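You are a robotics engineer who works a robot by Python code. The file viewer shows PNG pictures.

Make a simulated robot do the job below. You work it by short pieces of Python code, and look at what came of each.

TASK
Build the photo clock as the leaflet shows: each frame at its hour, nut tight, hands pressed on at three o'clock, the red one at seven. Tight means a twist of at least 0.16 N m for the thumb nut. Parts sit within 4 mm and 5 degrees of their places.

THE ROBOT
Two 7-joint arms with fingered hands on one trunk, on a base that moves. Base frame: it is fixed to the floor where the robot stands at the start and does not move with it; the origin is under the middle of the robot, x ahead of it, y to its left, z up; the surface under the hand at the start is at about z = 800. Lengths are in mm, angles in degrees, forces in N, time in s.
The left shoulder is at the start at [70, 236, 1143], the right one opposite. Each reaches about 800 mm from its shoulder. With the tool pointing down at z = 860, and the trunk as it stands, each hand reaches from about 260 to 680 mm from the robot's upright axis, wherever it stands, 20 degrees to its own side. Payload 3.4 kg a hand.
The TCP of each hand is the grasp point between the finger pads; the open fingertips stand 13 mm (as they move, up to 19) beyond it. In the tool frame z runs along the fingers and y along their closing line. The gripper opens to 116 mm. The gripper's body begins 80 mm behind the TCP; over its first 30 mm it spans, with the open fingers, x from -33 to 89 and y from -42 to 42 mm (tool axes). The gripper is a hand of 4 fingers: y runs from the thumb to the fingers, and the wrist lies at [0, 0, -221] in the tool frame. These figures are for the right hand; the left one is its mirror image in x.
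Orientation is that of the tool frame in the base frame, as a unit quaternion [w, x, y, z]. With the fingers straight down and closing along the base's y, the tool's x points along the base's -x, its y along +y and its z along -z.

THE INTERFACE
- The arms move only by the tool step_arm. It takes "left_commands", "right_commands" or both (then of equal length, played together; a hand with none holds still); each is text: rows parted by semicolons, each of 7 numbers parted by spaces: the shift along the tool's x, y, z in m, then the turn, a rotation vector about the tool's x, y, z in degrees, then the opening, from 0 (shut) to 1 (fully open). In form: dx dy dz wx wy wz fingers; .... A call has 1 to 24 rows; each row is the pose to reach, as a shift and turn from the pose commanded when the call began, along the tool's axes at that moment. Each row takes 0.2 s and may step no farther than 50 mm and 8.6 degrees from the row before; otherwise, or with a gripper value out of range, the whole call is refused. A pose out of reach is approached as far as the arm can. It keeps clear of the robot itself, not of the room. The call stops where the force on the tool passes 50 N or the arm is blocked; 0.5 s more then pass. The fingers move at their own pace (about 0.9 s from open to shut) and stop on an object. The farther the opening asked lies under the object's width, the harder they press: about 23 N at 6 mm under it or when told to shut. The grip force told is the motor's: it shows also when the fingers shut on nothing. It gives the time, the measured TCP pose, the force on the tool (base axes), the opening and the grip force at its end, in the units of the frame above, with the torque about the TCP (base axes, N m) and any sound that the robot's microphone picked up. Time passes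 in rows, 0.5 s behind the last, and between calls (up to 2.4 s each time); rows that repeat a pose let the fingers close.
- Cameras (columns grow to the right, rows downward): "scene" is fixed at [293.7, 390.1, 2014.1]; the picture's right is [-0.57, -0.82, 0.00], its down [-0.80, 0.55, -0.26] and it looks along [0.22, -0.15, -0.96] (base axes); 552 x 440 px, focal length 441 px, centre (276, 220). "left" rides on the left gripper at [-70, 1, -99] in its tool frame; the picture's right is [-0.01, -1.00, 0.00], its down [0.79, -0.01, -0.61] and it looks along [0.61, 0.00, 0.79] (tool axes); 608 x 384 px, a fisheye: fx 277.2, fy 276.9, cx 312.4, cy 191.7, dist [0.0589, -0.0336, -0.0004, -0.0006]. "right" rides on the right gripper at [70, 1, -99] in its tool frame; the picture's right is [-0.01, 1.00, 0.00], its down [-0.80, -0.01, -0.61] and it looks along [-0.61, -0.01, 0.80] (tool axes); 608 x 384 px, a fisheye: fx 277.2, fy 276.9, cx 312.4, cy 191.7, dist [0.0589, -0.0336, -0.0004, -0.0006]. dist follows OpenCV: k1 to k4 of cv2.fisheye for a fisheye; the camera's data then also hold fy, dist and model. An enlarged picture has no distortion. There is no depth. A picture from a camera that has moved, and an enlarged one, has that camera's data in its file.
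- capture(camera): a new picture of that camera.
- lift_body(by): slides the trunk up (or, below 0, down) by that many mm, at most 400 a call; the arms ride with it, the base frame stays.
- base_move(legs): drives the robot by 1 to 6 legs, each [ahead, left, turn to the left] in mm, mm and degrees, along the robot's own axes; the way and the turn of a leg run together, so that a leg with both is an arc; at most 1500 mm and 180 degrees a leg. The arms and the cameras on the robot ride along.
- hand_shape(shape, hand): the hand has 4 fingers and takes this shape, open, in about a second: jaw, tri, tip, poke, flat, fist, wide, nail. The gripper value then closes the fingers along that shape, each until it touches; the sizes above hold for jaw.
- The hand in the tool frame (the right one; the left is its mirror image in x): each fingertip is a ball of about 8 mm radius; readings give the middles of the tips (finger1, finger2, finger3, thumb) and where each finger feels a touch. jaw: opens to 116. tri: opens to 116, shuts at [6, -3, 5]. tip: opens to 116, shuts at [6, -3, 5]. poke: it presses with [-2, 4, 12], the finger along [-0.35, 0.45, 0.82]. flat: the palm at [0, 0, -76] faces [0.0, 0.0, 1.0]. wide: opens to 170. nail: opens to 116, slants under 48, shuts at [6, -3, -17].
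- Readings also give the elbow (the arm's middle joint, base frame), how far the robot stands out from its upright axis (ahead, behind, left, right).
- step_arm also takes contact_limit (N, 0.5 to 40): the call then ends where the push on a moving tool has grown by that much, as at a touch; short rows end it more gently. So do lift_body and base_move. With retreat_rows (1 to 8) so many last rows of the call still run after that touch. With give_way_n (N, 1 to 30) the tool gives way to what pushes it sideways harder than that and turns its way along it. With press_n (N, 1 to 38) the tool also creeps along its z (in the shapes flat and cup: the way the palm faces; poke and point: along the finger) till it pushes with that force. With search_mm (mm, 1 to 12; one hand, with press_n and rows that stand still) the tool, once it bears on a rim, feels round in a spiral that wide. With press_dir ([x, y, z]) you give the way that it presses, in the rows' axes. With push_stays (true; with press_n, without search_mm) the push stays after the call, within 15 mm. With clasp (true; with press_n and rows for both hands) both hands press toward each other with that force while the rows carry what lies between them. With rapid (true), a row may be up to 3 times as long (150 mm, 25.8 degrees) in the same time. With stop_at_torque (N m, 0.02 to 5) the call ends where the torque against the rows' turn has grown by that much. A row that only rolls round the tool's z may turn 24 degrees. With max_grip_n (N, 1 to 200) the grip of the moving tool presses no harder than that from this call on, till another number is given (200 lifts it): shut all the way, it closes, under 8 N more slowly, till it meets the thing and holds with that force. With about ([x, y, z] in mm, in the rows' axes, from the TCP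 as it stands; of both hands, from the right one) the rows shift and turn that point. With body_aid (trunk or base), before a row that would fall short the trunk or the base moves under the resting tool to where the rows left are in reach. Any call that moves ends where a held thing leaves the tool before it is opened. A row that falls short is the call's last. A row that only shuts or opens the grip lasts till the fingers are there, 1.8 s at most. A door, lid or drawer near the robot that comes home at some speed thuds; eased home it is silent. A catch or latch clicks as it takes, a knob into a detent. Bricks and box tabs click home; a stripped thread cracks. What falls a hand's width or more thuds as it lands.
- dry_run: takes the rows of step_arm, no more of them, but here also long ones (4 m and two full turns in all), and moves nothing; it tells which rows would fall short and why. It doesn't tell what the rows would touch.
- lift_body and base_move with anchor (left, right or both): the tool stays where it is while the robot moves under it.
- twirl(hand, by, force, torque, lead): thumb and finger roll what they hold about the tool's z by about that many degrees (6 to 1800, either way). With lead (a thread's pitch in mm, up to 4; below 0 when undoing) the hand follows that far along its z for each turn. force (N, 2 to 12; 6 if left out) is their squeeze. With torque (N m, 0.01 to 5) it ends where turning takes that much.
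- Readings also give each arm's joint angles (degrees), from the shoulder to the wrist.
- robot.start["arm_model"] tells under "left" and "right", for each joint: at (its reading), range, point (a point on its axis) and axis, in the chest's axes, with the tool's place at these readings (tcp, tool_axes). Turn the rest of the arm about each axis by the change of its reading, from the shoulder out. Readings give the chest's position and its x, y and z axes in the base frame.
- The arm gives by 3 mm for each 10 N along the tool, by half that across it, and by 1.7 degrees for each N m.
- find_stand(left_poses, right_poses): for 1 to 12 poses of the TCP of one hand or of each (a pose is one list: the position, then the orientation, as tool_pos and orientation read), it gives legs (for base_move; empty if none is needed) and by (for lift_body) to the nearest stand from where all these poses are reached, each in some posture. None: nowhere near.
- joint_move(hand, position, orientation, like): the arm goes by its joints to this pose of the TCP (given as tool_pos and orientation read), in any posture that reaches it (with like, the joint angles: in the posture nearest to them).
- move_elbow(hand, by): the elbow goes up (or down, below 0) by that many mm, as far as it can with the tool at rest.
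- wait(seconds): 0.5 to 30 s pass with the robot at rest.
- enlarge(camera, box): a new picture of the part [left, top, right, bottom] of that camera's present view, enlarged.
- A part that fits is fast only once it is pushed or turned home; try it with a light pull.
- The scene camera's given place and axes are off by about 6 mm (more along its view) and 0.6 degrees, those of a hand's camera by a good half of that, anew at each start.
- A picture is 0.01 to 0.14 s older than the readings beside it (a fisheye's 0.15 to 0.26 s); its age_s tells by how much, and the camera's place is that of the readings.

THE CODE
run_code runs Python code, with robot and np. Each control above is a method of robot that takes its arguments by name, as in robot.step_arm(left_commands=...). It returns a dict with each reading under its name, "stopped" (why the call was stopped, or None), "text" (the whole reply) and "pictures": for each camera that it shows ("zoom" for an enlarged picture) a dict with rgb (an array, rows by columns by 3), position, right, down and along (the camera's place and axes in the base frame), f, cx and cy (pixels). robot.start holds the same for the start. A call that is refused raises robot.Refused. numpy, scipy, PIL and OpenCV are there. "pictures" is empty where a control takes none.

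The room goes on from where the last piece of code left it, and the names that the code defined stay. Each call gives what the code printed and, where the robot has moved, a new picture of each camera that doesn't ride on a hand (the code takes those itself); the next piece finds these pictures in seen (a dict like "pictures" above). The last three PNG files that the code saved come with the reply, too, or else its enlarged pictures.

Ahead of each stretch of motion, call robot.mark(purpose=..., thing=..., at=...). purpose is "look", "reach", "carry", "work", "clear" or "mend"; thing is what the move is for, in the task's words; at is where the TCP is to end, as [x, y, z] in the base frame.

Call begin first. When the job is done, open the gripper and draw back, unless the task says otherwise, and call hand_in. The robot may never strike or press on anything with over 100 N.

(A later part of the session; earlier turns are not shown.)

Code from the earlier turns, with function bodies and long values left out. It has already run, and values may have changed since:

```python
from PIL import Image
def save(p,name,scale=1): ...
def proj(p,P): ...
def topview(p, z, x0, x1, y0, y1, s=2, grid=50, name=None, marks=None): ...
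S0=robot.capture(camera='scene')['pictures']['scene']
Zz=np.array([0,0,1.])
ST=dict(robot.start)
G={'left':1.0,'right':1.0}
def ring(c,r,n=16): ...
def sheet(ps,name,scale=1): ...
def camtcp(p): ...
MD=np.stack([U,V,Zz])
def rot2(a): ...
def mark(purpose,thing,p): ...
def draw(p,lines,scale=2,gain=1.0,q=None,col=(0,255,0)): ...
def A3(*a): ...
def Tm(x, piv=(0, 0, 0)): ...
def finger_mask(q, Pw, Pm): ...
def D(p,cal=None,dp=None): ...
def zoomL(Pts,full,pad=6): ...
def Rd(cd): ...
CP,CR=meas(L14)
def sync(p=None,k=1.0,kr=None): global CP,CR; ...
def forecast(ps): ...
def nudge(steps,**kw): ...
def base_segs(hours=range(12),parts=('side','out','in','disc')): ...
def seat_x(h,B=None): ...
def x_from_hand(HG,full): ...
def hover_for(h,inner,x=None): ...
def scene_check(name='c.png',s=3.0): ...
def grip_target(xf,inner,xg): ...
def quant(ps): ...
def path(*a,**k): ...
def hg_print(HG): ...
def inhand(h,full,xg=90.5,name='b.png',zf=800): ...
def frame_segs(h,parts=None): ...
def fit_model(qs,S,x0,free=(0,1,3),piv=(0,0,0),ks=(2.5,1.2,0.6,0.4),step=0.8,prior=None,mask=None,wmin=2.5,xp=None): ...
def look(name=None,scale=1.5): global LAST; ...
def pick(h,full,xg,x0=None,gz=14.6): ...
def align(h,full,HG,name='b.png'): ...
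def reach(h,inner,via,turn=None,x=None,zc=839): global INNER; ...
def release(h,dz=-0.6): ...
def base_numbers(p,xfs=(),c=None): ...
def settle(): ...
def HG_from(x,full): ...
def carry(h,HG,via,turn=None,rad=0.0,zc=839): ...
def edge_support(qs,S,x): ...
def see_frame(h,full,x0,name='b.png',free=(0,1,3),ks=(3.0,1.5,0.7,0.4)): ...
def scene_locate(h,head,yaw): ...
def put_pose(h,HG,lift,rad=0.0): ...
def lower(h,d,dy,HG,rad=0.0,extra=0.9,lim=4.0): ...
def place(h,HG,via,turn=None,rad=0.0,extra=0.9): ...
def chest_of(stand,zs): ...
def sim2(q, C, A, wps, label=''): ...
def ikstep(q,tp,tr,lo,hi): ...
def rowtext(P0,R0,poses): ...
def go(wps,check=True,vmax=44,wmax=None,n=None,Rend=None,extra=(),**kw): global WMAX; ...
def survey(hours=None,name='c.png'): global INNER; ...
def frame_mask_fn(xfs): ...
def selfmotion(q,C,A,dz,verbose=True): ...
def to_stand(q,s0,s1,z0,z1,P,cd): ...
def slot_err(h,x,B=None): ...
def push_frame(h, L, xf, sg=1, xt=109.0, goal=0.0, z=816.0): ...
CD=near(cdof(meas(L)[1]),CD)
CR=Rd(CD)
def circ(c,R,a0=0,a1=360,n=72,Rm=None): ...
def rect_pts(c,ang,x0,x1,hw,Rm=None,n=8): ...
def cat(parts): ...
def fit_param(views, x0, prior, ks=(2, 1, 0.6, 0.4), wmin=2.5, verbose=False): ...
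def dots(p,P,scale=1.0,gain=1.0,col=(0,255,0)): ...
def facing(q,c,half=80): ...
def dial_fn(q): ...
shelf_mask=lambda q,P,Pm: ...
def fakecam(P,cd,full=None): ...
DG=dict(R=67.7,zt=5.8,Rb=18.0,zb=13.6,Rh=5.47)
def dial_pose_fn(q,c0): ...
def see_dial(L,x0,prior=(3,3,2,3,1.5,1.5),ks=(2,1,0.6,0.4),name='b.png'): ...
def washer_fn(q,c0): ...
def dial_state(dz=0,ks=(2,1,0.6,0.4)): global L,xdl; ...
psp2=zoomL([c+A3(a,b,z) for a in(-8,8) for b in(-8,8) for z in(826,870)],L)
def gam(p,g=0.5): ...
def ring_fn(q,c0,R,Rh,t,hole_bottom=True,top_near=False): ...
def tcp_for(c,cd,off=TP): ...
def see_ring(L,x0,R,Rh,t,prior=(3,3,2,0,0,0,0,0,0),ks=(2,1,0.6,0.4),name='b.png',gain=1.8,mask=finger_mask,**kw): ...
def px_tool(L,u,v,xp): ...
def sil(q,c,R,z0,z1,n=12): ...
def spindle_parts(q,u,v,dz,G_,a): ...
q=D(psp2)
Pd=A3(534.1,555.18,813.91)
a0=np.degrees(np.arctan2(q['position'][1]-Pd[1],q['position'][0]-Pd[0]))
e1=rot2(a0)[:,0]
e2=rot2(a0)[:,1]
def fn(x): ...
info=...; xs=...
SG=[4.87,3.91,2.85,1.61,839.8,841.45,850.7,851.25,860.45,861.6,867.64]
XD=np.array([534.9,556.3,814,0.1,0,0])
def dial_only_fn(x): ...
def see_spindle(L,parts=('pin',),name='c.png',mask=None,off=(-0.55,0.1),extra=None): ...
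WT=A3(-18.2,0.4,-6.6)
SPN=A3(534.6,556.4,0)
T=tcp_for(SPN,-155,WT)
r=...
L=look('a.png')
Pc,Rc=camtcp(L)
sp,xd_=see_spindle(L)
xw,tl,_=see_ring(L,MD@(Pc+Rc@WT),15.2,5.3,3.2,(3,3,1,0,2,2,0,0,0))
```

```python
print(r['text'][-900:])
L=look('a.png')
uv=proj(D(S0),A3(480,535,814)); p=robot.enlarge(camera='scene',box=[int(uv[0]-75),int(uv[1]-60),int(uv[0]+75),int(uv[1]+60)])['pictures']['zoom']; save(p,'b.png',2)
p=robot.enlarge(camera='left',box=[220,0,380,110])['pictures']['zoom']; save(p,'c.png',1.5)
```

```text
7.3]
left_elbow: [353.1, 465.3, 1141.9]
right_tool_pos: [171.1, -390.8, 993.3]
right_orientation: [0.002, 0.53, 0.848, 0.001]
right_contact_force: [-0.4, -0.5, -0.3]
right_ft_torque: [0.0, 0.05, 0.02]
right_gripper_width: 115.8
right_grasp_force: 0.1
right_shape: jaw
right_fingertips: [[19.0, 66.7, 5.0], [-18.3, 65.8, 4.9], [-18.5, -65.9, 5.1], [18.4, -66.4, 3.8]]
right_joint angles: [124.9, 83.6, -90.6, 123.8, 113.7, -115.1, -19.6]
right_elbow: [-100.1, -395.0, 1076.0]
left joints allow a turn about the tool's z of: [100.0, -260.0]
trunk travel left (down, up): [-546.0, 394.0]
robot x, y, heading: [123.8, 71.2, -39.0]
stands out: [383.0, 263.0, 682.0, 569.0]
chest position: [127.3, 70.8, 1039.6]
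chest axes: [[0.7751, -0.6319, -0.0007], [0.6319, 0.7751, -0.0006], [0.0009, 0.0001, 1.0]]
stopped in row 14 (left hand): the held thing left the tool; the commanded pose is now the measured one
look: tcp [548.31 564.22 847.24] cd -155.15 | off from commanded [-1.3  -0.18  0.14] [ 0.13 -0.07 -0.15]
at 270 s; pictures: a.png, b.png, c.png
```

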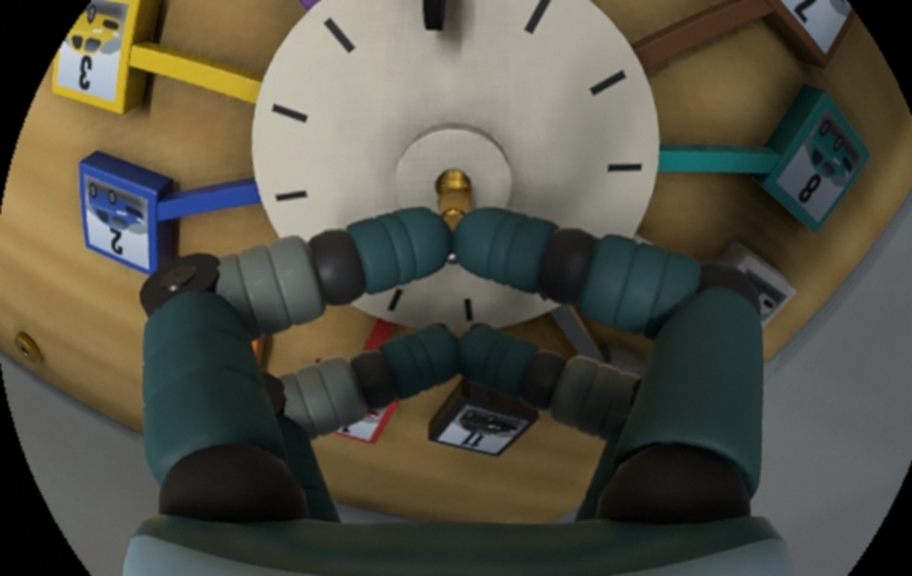

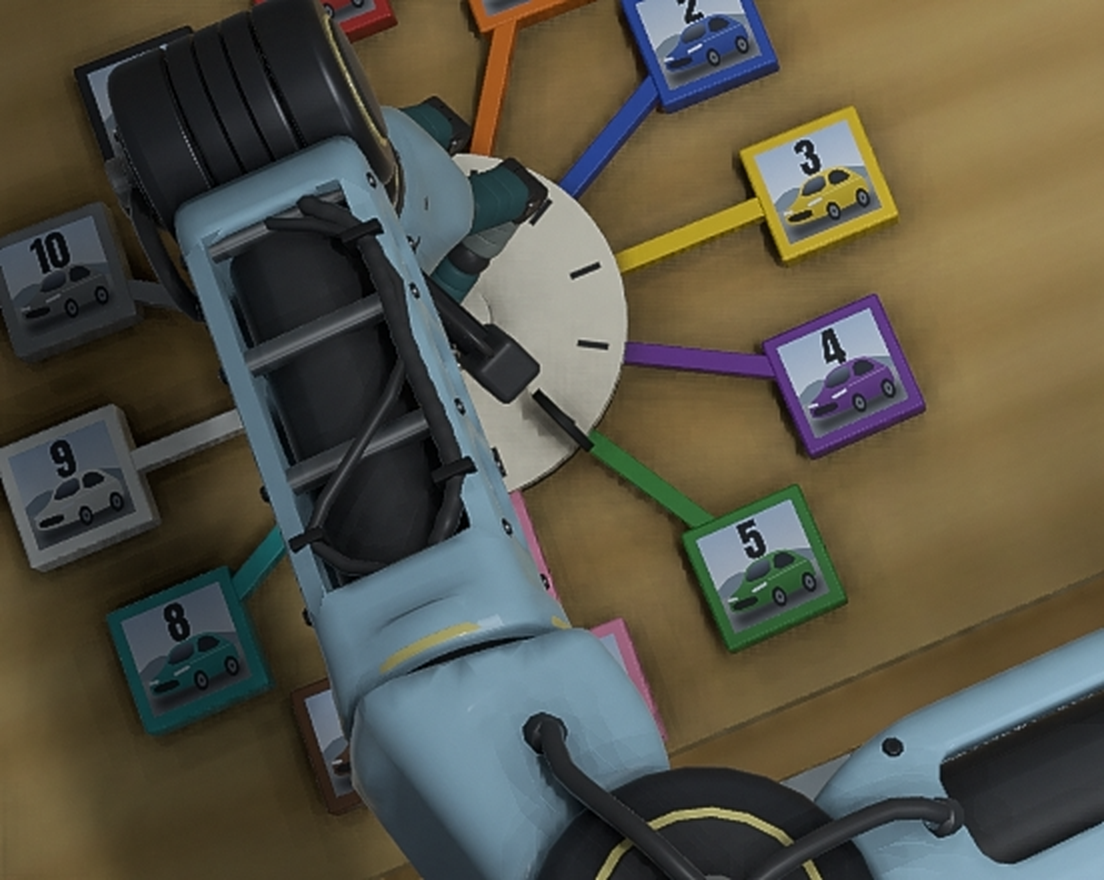

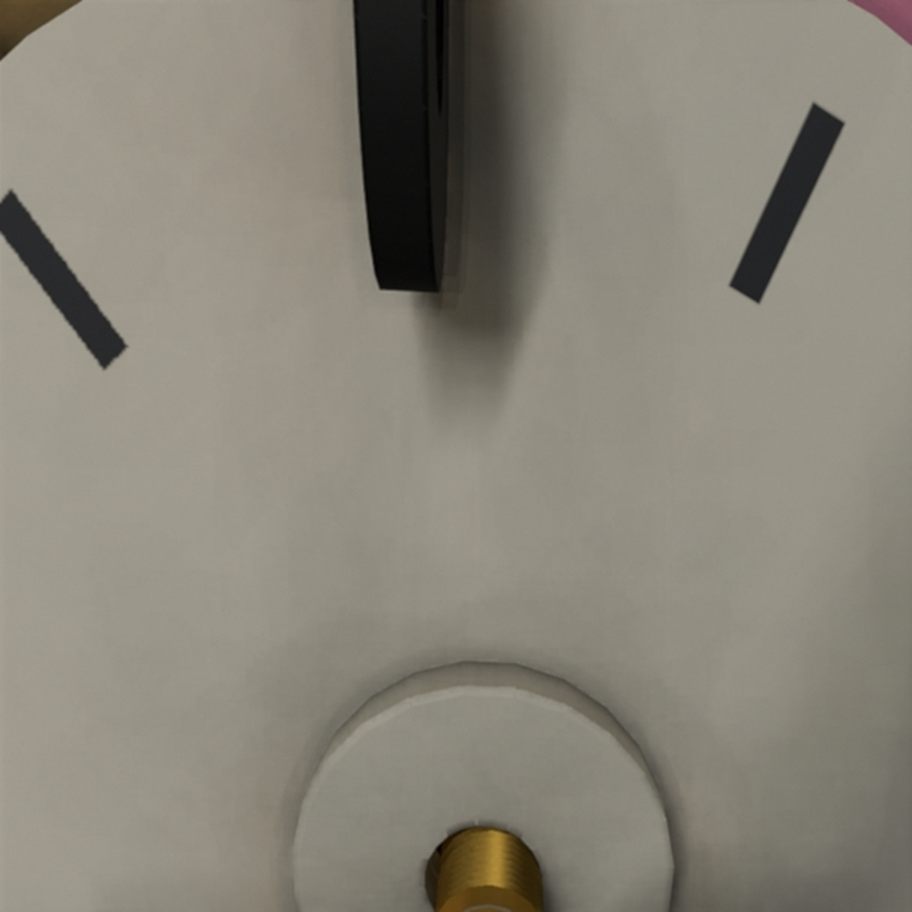

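```python
uv=proj(D(S0),A3(482,528,834)); p=robot.enlarge(camera='scene',box=[int(uv[0]-20),int(uv[1]-16),int(uv[0]+20),int(uv[1]+16)])['pictures']['zoom']
ph=robot.enlarge(camera='left',box=[255,0,325,60])['pictures']['zoom']; ph['cam']='left'; ph['tips']=list(ST['left_fingertips']); ph['t']=ST['t']; ph['tcp']=L['tcp']; ph['Rt']=L['Rt']
def stand_lines(x,t=4,R=15):
    c=A3(x[0],x[1],x[2]); e=rot2(x[3])[:,0]; n=rot2(x[3])[:,1]
    return [[c+s*n*t/2+R*(np.cos(a)*e+np.sin(a)*Zz) for a in np.linspace(0,2*np.pi,49)] for s in(-1,1)]
xsw=np.array([482,529.5,834.3,28.])
a=topview(D(p),834,457,507,505,555,12,10); b=topview(D(ph),834,457,507,505,555,12,10); sheet([a,b],'a.png')
sheet([draw(p,stand_lines(xsw),1,1.6),draw(ph,stand_lines(xsw),1,1.6)],'b.png')
```

```text
at 270 s; pictures: a.png, b.png
```

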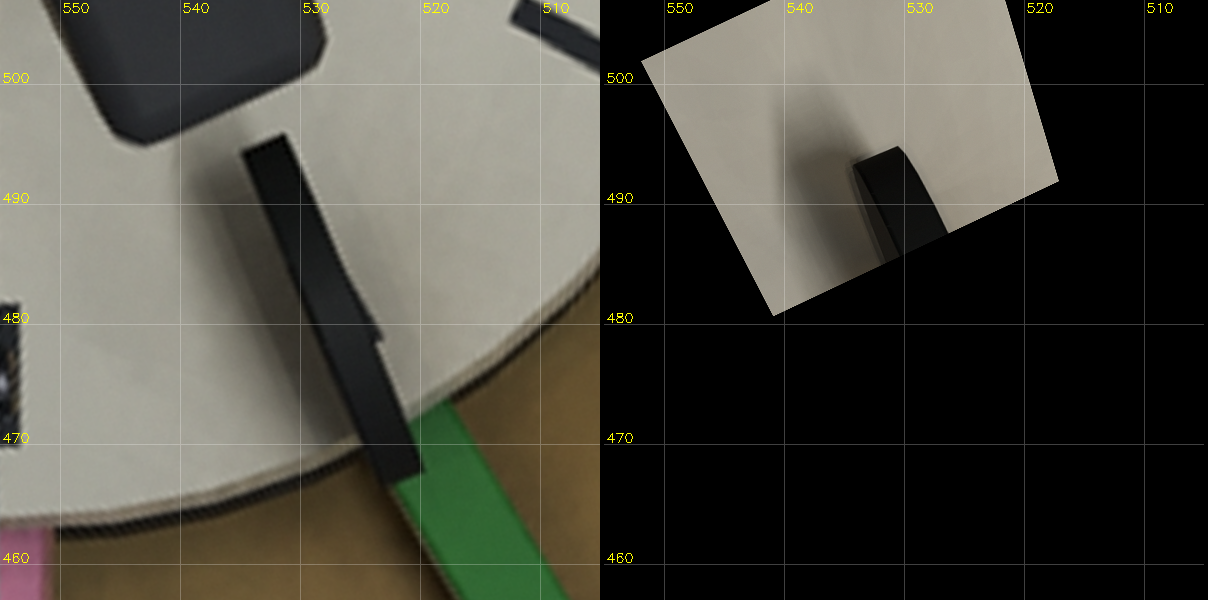

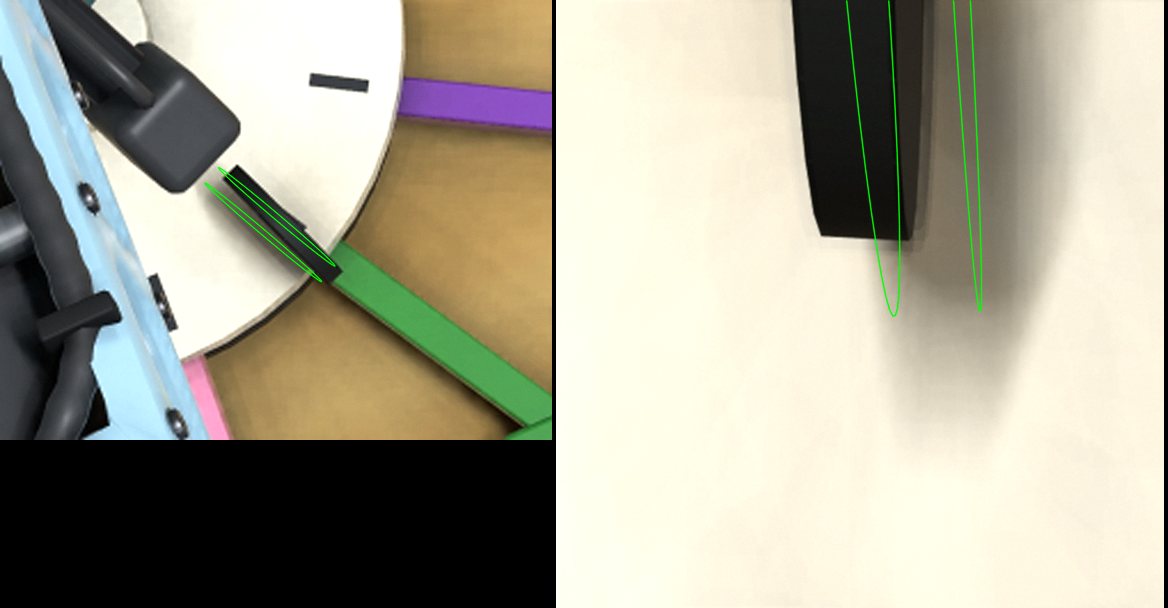

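```python
xsw=np.array([481.1,527.0,834.0,23.4]); C5,A5=chest_of((107.1,94.4,-27.5),1040); q=np.array(ST['left_joint angles'])
print('far pair'); sim2(q,C5,A5,[(463.7,519.5,848,-156.6),(463.7,519.5,826,-156.6),(481,527,826,-156.6),(470,552,826,-156.6),(474.6,541.5,812,-156.6),(517,549,866,-156.6),(770,290,830,-156.6)])
print('near pair'); sim2(q,C5,A5,[(498.5,534.5,848,-156.6),(498.5,534.5,826,-156.6),(520,545,878,-156.6),(590,575,826,-156.6),(552,564,866,-156.6),(770,290,830,-156.6)])
```

```text
far pair
 [ 464.  520.  848. -157.] q [ 115.  146.  -89.  125.   81. -115.  -61.] elbow [191. 517. 952.] shelf 88 err 16.3
 [ 464.  520.  826. -157.] q [  98.  146.  -91.  125.   87. -100.  -60.] elbow [ 176.  525. 1009.] shelf 139 err 9.6
 [ 481.  527.  826. -157.] q [ 99. 145. -91. 123.  86. -98. -61.] elbow [ 179.  526. 1007.] shelf 137 err 0.0
 [ 470.  552.  826. -157.] q [ 98. 145. -90. 118.  87. -98. -66.] elbow [ 178.  526. 1012.] shelf 137 err 6.6
 [ 475.  542.  812. -157.] q [ 82. 145. -90. 120.  94. -83. -64.] elbow [ 178.  526. 1070.] shelf 144 err 3.9
 [ 517.  549.  866. -157.] q [ 80. 138. -79. 112.  98. -91. -64.] elbow [ 213.  536. 1077.] shelf 89 err 0.0
 [ 770.  290.  830. -157.] q [ 78.  69. -72.  75.  84. -96. -34.] elbow [ 501.  430. 1024.] shelf 12 err 0.0
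near pair
 [ 498.  534.  848. -157.] q [ 59. 145. -78. 118. 109. -72. -66.] elbow [ 206.  512. 1153.] shelf 83 err 0.0
 [ 498.  534.  826. -157.] q [ 59. 143. -82. 119. 107. -69. -65.] elbow [ 212.  515. 1149.] shelf 121 err 0.0
 [ 520.  545.  878. -157.] q [ 57. 142. -72. 112. 112. -78. -67.] elbow [ 221.  515. 1154.] shelf 84 err 0.0
 [ 590.  575.  826. -157.] q [ 54. 124. -75.  94. 109. -74. -70.] elbow [ 298.  533. 1123.] shelf 50 err 0.1
 [ 552.  564.  866. -157.] q [ 56. 134. -73. 103. 111. -77. -69.] elbow [ 255.  525. 1143.] shelf 48 err 0.0
 [ 770.  290.  830. -157.] q [  58.   63.  -42.   75.   72. -104.  -36.] elbow [502. 420. 986.] shelf 10 err 0.0
at 270 s; pictures: none, as the robot has not moved
```

```python
T=tcp_for(xsw,-156.6,A3(-19,0.2,0)); mark('mend','washer',(*T,826)); sync(L,0.6,0.3)
r=nudge([(0,0,0,0,0.2)],quiet=True)
r=go([(T[0],T[1],847,-156.6,0.2),(T[0],T[1],843,-156.6,0.2)],vmax=24); settle(); L=look('a.png'); print(ST['left_fingertips'])
ph=zoomL([xsw[:3]+A3(a,b,c) for a in(-17,17) for b in(-12,12) for c in(-15,15)],L); q=D(ph)
def fn(x):
    c=A3(x[0],x[1],x[2]); e=rot2(x[3])[:,0]; n=rot2(x[3])[:,1]; P=[];T_=[]
    for s in(-1,1):
        for a in np.radians(np.linspace(55,175,24)):
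            P.append(c+s*n*2+15*(np.cos(a)*e+np.sin(a)*Zz)); T_.append(-np.sin(a)*e+np.cos(a)*Zz)
    to=q['position']-c; a0=np.arctan2(to[2],to@e); b=np.arccos(15/np.hypot(to[2],to@e))
    for a in(a0-b,a0+b):
        for y in np.linspace(-1.2,1.2,6): P.append(c+y*n+14.93*(np.cos(a)*e+np.sin(a)*Zz)); T_.append(n)
    return np.array(P),np.array(T_)
xs2,info=fit_param([(q,fn,finger_mask)],xsw,(3,3,1,3),(2,1,0.5)); Pc,Rc=camtcp(L); tl=(MD@Rc).T@(xs2[:3]-MD@Pc); print(xs2.round(2),info,'in tool',tl.round(2))
Image.fromarray(dots(ph,fn(xs2)[0],1.3,1.5)).save('b.png')
```

```text
forecast: rows 5 shelf clearance 81 at [ 533.  555. 1069.] max v 591 q7 -67..-66 end q [ 59. 145. -79. 119. 109. -72. -66.] elbow [ 207.  511. 1151.] err 0.0
t=272.6 stop=None uvz=[500.44 535.22 843.9 ] cd=-156.45 tilt=0.16 w=22.8 gf=0.1 F=[-0.4, -0.1, 1.2] T=[-0.02, 0.0, -0.02]
   q [59.0, 145.4, -79.1, 119.0, 109.1, -71.6, -65.9] elbow [ 207.  506. 1152.] chest z 1039.6
   | left joints allow a turn about the tool's z of: [110.0, -240.0]
   cmd [498.46 534.73 843.  ] -156.6
look: tcp [498.66 534.95 843.67] cd -156.5 | off from commanded [0.21 0.22 0.67] [-0.12 -0.04  0.1 ]
[[-19.0, 19.0, -17.7], [19.4, 19.6, -16.8], [19.3, -20.0, -17.0], [-18.6, -20.4, -17.0]]
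[479.76 527.06 832.2   22.94] n=60 inl=0.95 med=0.27 in tool [-19.77  -0.17  11.37]
at 273 s; pictures: scene, a.png, b.png
```

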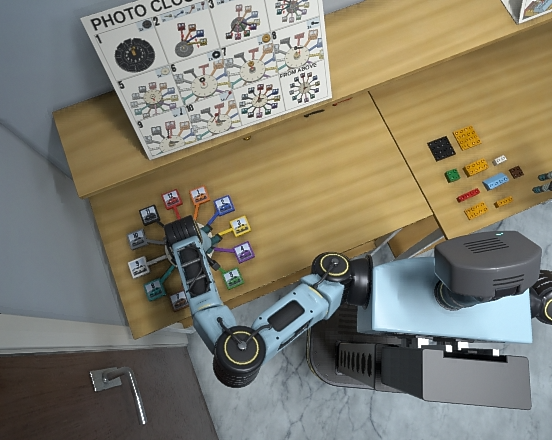

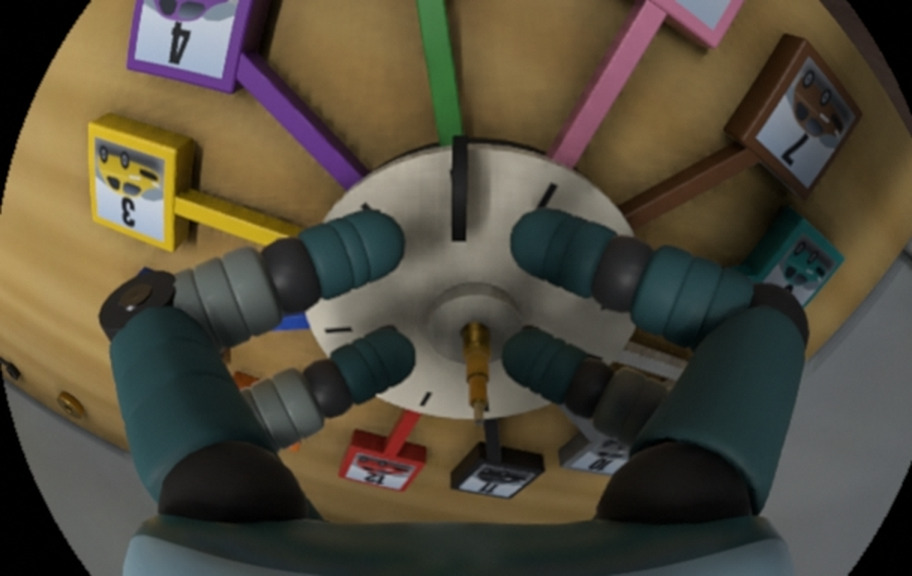

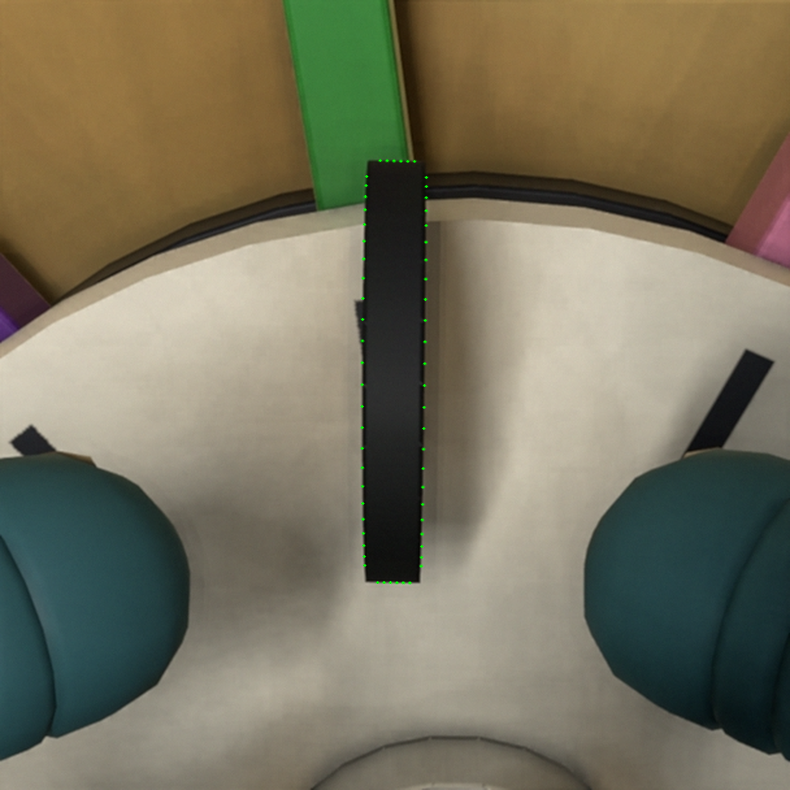

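```python
sync(L,1.0,0.3); Rt=MD@camtcp(L)[1]; d=Rt@A3(tl[0]+19.2,tl[1]+0.2,0)
r=nudge([(d[0],d[1],-z,0) for z in(6,13,18,19.3)],quiet=True)
r=nudge([(0,0,0,0,0.0)],max_grip_n=9); print(ST['left_fingertips'])
L=look('a.png')
```

```text
t=275.8 stop=None uvz=[496.28 535.09 823.5 ] cd=-156.45 tilt=0.11 w=0.1 gf=9.1 F=[0.0, 0.3, 0.4] T=[-0.03, -0.02, -0.01]
   q [59.1, 144.3, -82.4, 119.3, 107.2, -68.6, -65.4] elbow [ 209.  515. 1149.] chest z 1039.6
   | left_mean force: [-0.15, -0.15, 0.0]
   | left_touch: [[-19.2, 2.3, -18.0], -, -, [-18.9, -2.2, -17.9]]
   | left joints allow a turn about the tool's z of: [110.0, -240.0]
   cmd [498.15 534.7  824.37] -156.57
[[-18.5, 8.0, -18.0], [18.7, 5.8, -19.2], [19.1, -6.2, -19.6], [-18.7, -7.3, -17.7]]
look: tcp [496.62 534.71 824.17] cd -156.53 | off from commanded [-1.53  0.01 -0.19] [-0.03 -0.01  0.04]
at 276 s; pictures: scene, a.png
```

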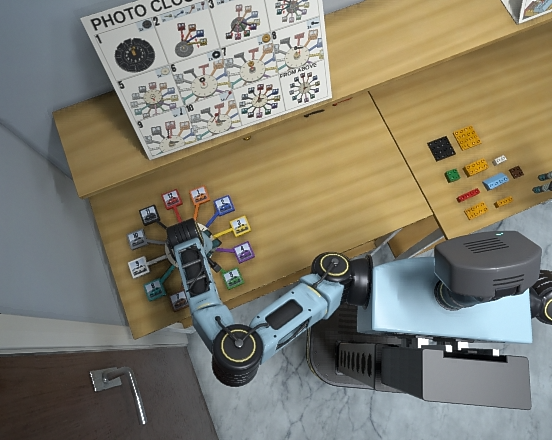

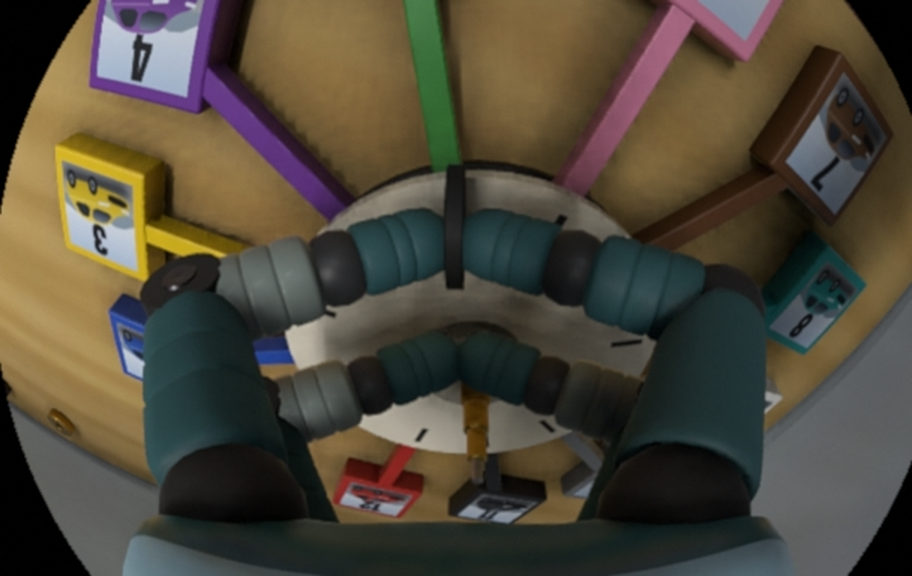

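```python
sync(L,1.0,0.3); ex=Rd(CD)[:,0]; n_=-Rd(CD)[:,1]; Sp=A3(534.9,556.3,0)+ex*43-n_*16; T=tcp_for(Sp,CD,A3(-19,0,0)); z0=CP[2]; print(Sp,T)
mark('mend','washer',(*T,z0))
r=go([(CP[0],CP[1]-1,850,CD,0),(CP[0]+8,CP[1]-4,865,CD,0),(T[0]-24,T[1]-10.5,865,CD,0),(T[0]-1,T[1]-0.4,850,CD,0),(*T,z0+6,CD,0),(*T,z0+1.5,CD,0)],vmax=28)
print(ST.get('left_touch')); L=look('a.png')
```

```text
[580.71655896 558.71721437   0.        ] [598.14995349 566.27213032]
forecast: rows 10 shelf clearance 29 at [ 597.  566. 1069.] max v 602 q7 -68..-65 end q [ 53. 124. -74.  94. 109. -74. -68.] elbow [ 305.  531. 1123.] err 0.0
t=277.9 stop=None uvz=[600.3  565.02 825.  ] cd=-156.57 tilt=0.11 w=0.1 gf=9.1 F=[0.0, -0.9, 0.1] T=[0.0, 0.04, -0.02]
   q [53.1, 123.7, -73.8, 94.5, 109.1, -73.7, -67.9] elbow [ 306.  532. 1124.] chest z 1039.6
   | left_touch: [[-19.2, 2.8, -18.6], -, -, [-19.0, -0.4, -18.2]]
   | left joints allow a turn about the tool's z of: [100.0, -270.0]
   cmd [598.15 566.27 825.67] -156.57
[[-19.2, 2.8, -18.6], None, None, [-19.0, -0.4, -18.2]]
look: tcp [599.4  565.82 825.01] cd -156.57 | off from commanded [ 1.25 -0.45 -0.66] [-0.09  0.09 -0.  ]
at 278 s; pictures: scene, a.png
```

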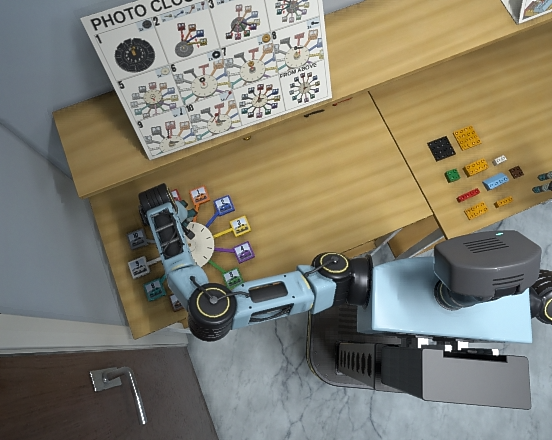

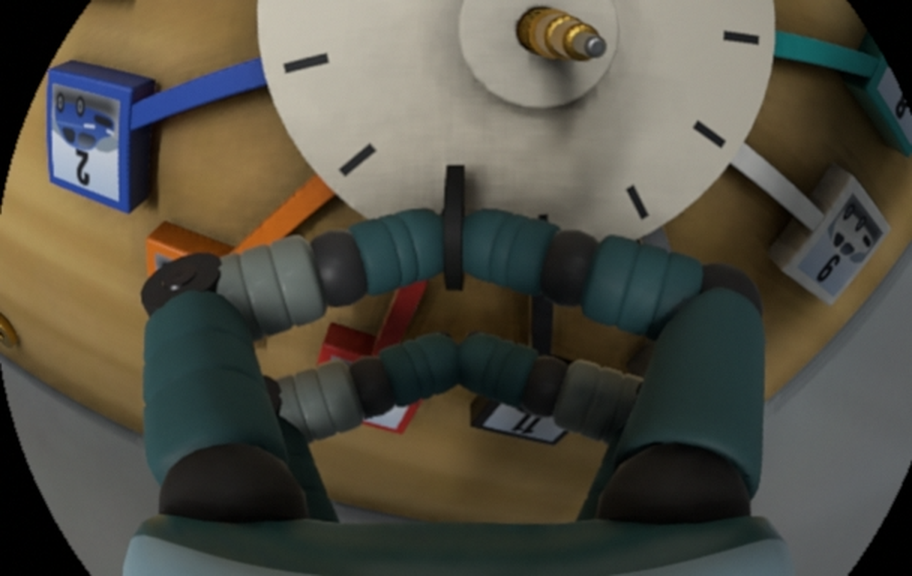

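```python
r=nudge([(0,0,-1.2,0,0.0),(0,0,-1.4,0,0.0),(0,0,-1.4,0,0.30)],quiet=True)
r=nudge([(*(n_[:2]*s),0,0) for s in(8,14,18,21,23,23)]); L=look('a.png')
W0=Sp+n_*16+ex*1; xw,tl,_=see_ring(L,[W0[0],W0[1],819.8],15.2,5.3,3.2,(5,5,1,0,0,0,0,0,0),ks=(4,2,1,0.6,0.4))
```

```text
t=280.9 stop=None uvz=[592.13 587.14 824.5 ] cd=-156.57 tilt=0.00 w=33.7 gf=0.1 F=[0.3, 0.5, 0.2] T=[0.02, 0.02, -0.01]
   q [54.0, 124.8, -76.2, 92.0, 109.9, -73.2, -72.1] elbow [ 299.  533. 1124.] chest z 1039.6
   | left joints allow a turn about the tool's z of: [100.0, -270.0]
   cmd [589.   587.38 824.27] -156.57
look: tcp [590.73 587.51 824.45] cd -156.59 | off from commanded [1.72 0.13 0.17] [-0.08 -0.01 -0.02]
ring [573.23 579.   819.12   0.     0.     0.     0.     0.     0.  ] n=139 inl=0.86 med=0.56 in tool [-18.94   1.23   5.32]
at 281 s; pictures: scene, a.png, b.png
```

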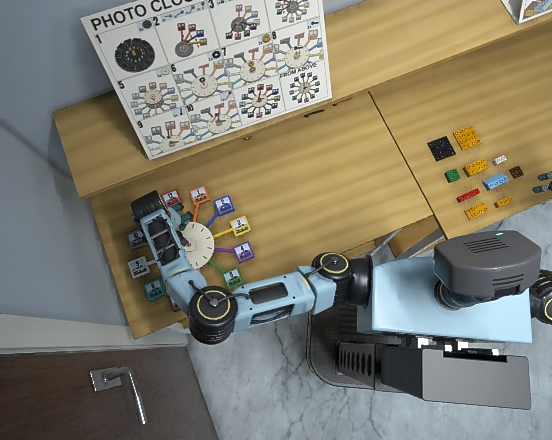

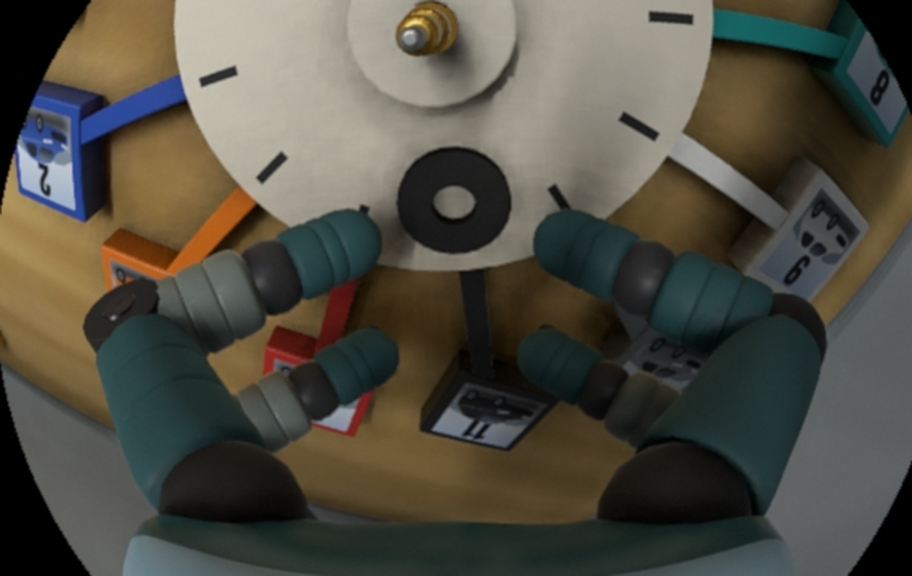

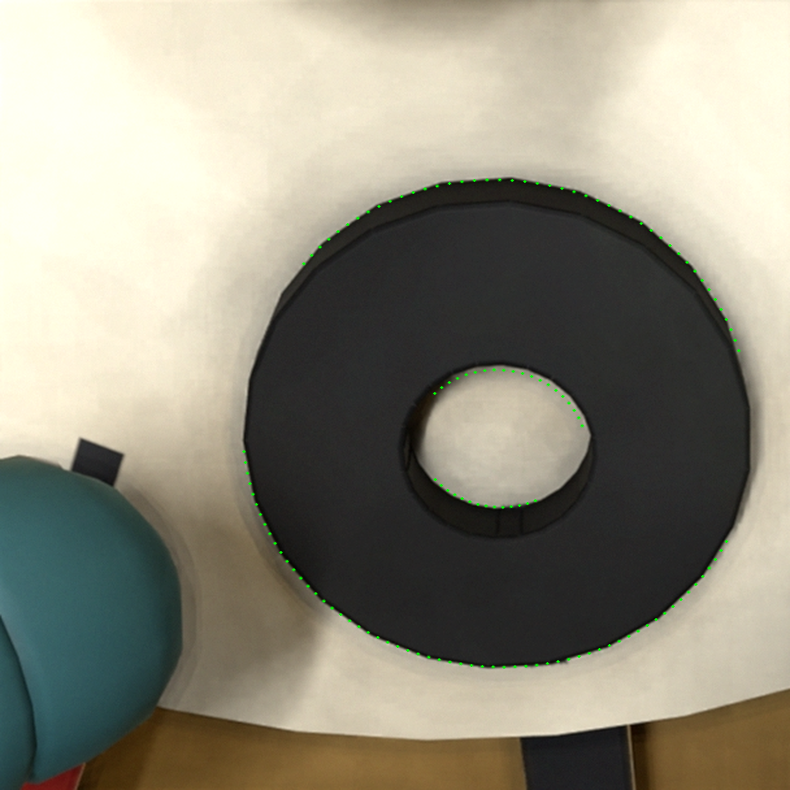

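```python
def ring_full_fn(q,c0,R,Rh,t):
    a=np.degrees(np.arctan2(q['position'][1]-c0[1],q['position'][0]-c0[0]))
    def fn(x):
        Rm,tt=Tm(x[:6]); Rn=Rm@rot2(-x[3]); c=lambda z:Rm@A3(0,0,z)+tt; r=R+x[6]; rh=Rh+x[7]; T=t+x[8]
        return cat([circ(c(T),r,a+85,a+275,80,Rn),circ(c(0),r,a-60,a+60,45,Rn),circ(c(T),rh,a-60,a+60,20,Rn),circ(c(0),rh,a+135,a+225,16,Rn)])
    return fn
def lin(p,g=0.45):
    p2={k:v for k,v in p.items() if k!='cache'}; p2['rgb']=gam(p,g); return p2
p1=zoomL(ring(A3(XD[0],XD[1],820),69),L); xd_,info=fit_param([(D(p1),dial_only_fn,finger_mask)],XD,(3,3,2,3,0.2,0.2),(3,2,1,0.6,0.4)); print(xd_.round(2),info)
p=zoomL(ring(xw[:3]+[0,0,2],19),L); pg=lin(p); q=D(pg); fn=ring_full_fn(q,xw[:3],15,5.5,4)
for Z in (xd_[2]+5.8,):
    x,info=fit_param([(q,fn,finger_mask)],np.r_[xw[:2],Z,0,0,0,0,0,0],(3,3,0,0,0,0,1,1,1),(1,0.6,0.3)); print(x.round(2),info)
    x,info=fit_param([(q,fn,finger_mask)],np.r_[xw[:2],Z,0,0,0,0,0,0],(3,3,3,0,0,0,0,1,0),(1,0.6,0.3)); print(x.round(2),info)
Pc,Rc=camtcp(L); print((MD@Rc).T@(x[:3]-MD@Pc),(MD@Rc).T@(A3(x[0],x[1],xd_[2]+5.8)-MD@Pc))
Image.fromarray(dots(pg,fn(x)[0],1.5,1.0)).save('b.png')
```

```text
[533.6  557.07 814.19   0.12  -0.15  -0.01] n=203 inl=1.00 med=0.37
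[572.59 578.74 819.99   0.     0.     0.    -0.16   0.09  -0.1 ] n=161 inl=0.98 med=0.27
[573.1  578.93 818.82   0.     0.     0.     0.     0.16   0.  ] n=161 inl=0.98 med=0.28
[-19.09271641   1.24517431   5.62486429] [-19.09341792   1.24769192   4.45138126]
at 281 s; pictures: b.png
```

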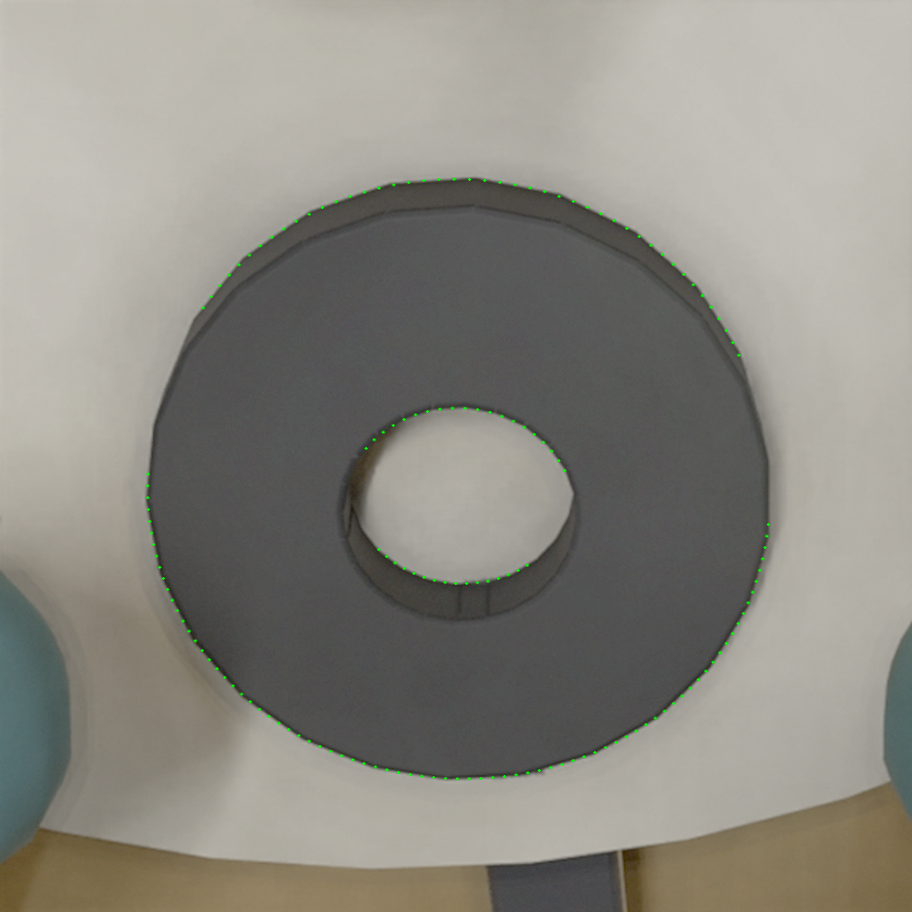

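```python
WG=(14.84,5.59,3.9)
keep=(CP.copy(),CR.copy(),CD,G['left']); CP=A3(779.66,357.54,806.62); CD=-155.05; CR=Rd(CD); G['left']=0; T=np.array([550.93,564.45])
ps=path([(770,359,826,-155,0),(660,415,842,-155,0),(585,478,850,-155,0),(T[0]+8,T[1]-32,866,-155,0),(T[0],T[1]-1,865,-155,0),(*T,858,-155,0),(*T,847.5,-155,0)],36,8.2,None,None)
for P,R,g in ps[-7:]: print('off the axis',round(float(np.linalg.norm(P[:2]-T)),1),'washer bottom',round(P[2]+7.5,1))
CP,CR,CD,G['left']=keep
```

```text
off the axis 78.4 washer bottom 861.2
off the axis 45.5 washer bottom 872.0
off the axis 10.8 washer bottom 873.2
off the axis 0.0 washer bottom 863.4
off the axis 0.0 washer bottom 856.4
off the axis 0.0 washer bottom 855.0
off the axis 0.0 washer bottom 855.0
at 281 s; pictures: none, as the robot has not moved
```

```python
def see_flat(L,x0,G3,prior=(3,3,2,0,0,0,0,0,0),ks=(2,1,0.6,0.3),name='b.png',g=0.45):
    x0=np.r_[x0,np.zeros(9-len(x0))]; c=A3(*x0[:3]); p=lin(zoomL(ring(c+[0,0,G3[2]/2],G3[0]+5),L),g); fn=ring_full_fn(D(p),c,*G3)
    x,info=fit_param([(D(p),fn,finger_mask)],x0,prior,ks); Pc,Rc=camtcp(L); tl=(MD@Rc).T@(x[:3]-MD@Pc); print('ring',x[:6].round(2),info,'in tool',tl.round(2))
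    if name: Image.fromarray(dots(p,fn(x)[0],1.3,1.0)).save(name)
    return x,tl
xw,tl=see_flat(L,np.r_[572.6,578.7,820],WG)
sync(L,1.0,0.3); Rt=MD@camtcp(L)[1]; d=Rt@A3(tl[0]+18.8,tl[1]-0.2,0); H=tl[2]+8.0
r=nudge([(d[0],d[1],-z,0) for z in(4,9,H-0.7,H,H)],quiet=True)
r=nudge([(0,0,0,0,0.0)],max_grip_n=6); print(ST['left_fingertips'])
L=look('a.png'); xw,tl=see_flat(L,xw[:3],WG)
```

```text
ring [572.56 578.75 820.08   0.     0.     0.  ] n=161 inl=0.99 med=0.27 in tool [-19.65   1.2    4.36]
t=283.3 stop=None uvz=[590.84 586.98 810.8 ] cd=-156.57 tilt=0.11 w=14.3 gf=0.3 F=[-0.8, 0.4, 0.4] T=[-0.01, 0.03, -0.02]
   q [54.1, 124.2, -77.9, 92.3, 109.6, -71.4, -71.8] elbow [ 305.  534. 1122.] chest z 1039.6
   | left_mean force: [-0.01, 0.2, 0.89]
   | left joints allow a turn about the tool's z of: [100.0, -270.0]
   cmd [590.34 586.25 812.09] -156.58
[[-18.6, 18.0, -17.9], [19.5, 8.5, -17.4], [18.7, -8.8, -16.6], [-19.2, -18.5, -17.5]]
look: tcp [590.02 586.84 811.38] cd -156.6 | off from commanded [-0.32  0.59 -0.71] [-0.09  0.08 -0.02]
ring [572.8  579.34 819.21   0.     0.     0.  ] n=126 inl=0.97 med=0.29 in tool [-18.45   0.16  -7.54]
at 283 s; pictures: scene, a.png, b.png
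```

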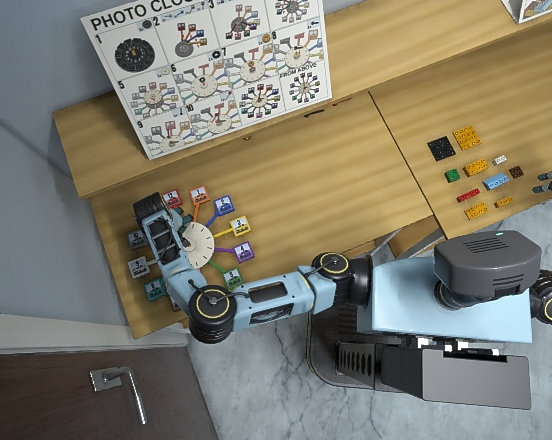

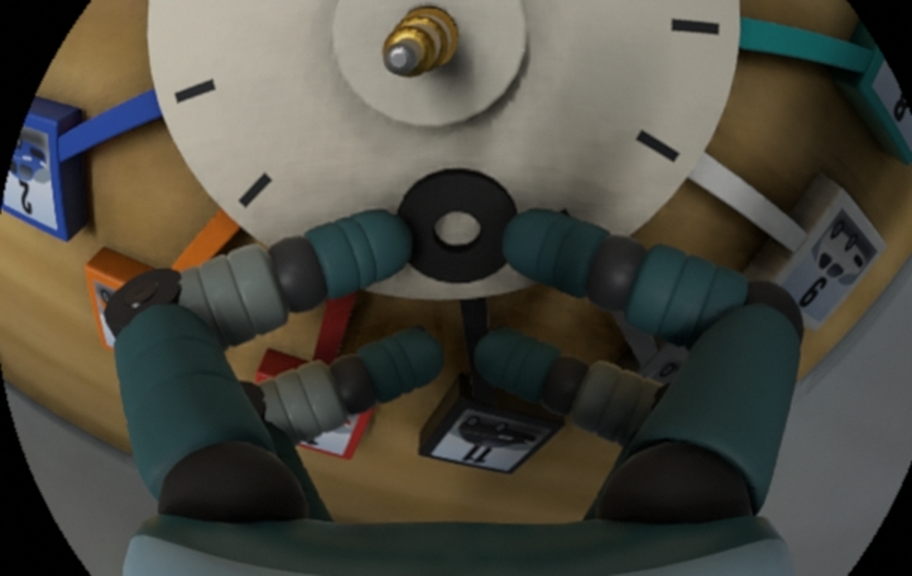

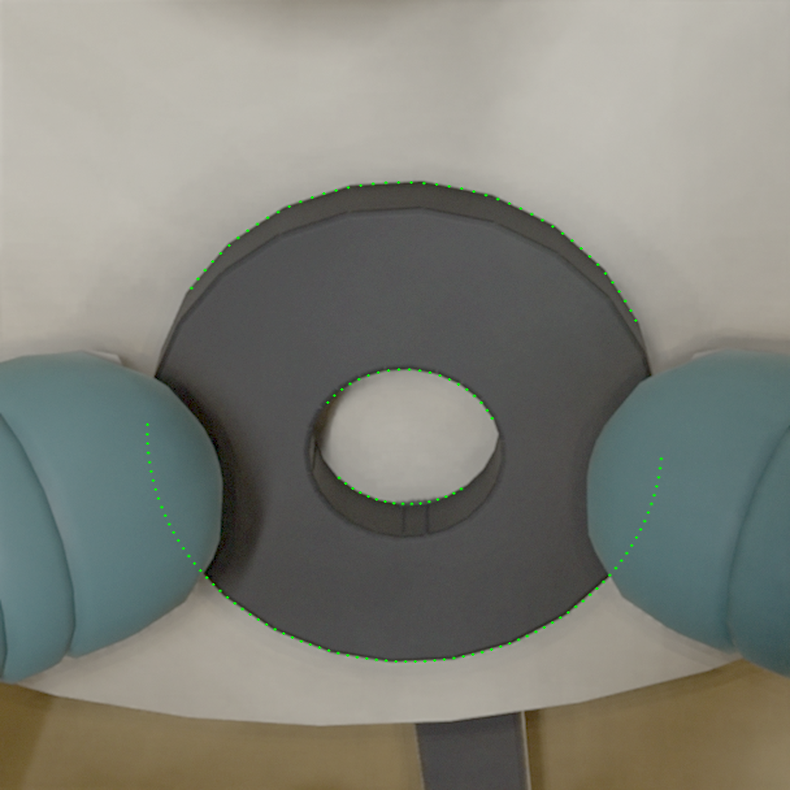

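```python
r=nudge([(0,0,0,0,0.0)]*2+[(0,0,z,0,0.0) for z in(0.4,0.8,1.3,2.0,3.0,4.0)]); print(ST['left_fingertips'])
L=look('a.png'); Pc,Rc=camtcp(L); xw,tl=see_flat(L,MD@(Pc+Rc@tl),WG,(3,3,3,0,1.5,1.5,0,0,0))
```

```text
t=285.1 stop=None uvz=[590.66 587.35 814.6 ] cd=-156.57 tilt=0.11 w=11.2 gf=5.7 F=[0.3, -0.1, -0.1] T=[0.02, -0.03, 0.0]
   q [54.1, 124.3, -77.5, 92.3, 109.7, -71.9, -71.8] elbow [ 304.  531. 1124.] chest z 1039.6
   | left_touch: [[-22.0, 13.6, -9.3], -, -, [-14.9, -13.4, -8.3]]
   | left joints allow a turn about the tool's z of: [100.0, -270.0]
   cmd [590.34 586.25 816.09] -156.58
[[-19.2, 16.1, -17.5], [18.8, 5.8, -18.9], [19.9, -6.0, -17.5], [-18.8, -17.2, -17.9]]
look: tcp [591.12 587.07 815.15] cd -156.59 | off from commanded [ 0.78  0.82 -0.94] [-0.05  0.07 -0.01]
ring [574.39 579.54 822.48   0.    -0.04   0.03] n=121 inl=0.94 med=0.26 in tool [-18.48   0.1   -7.08]
at 285 s; pictures: scene, a.png, b.png
```

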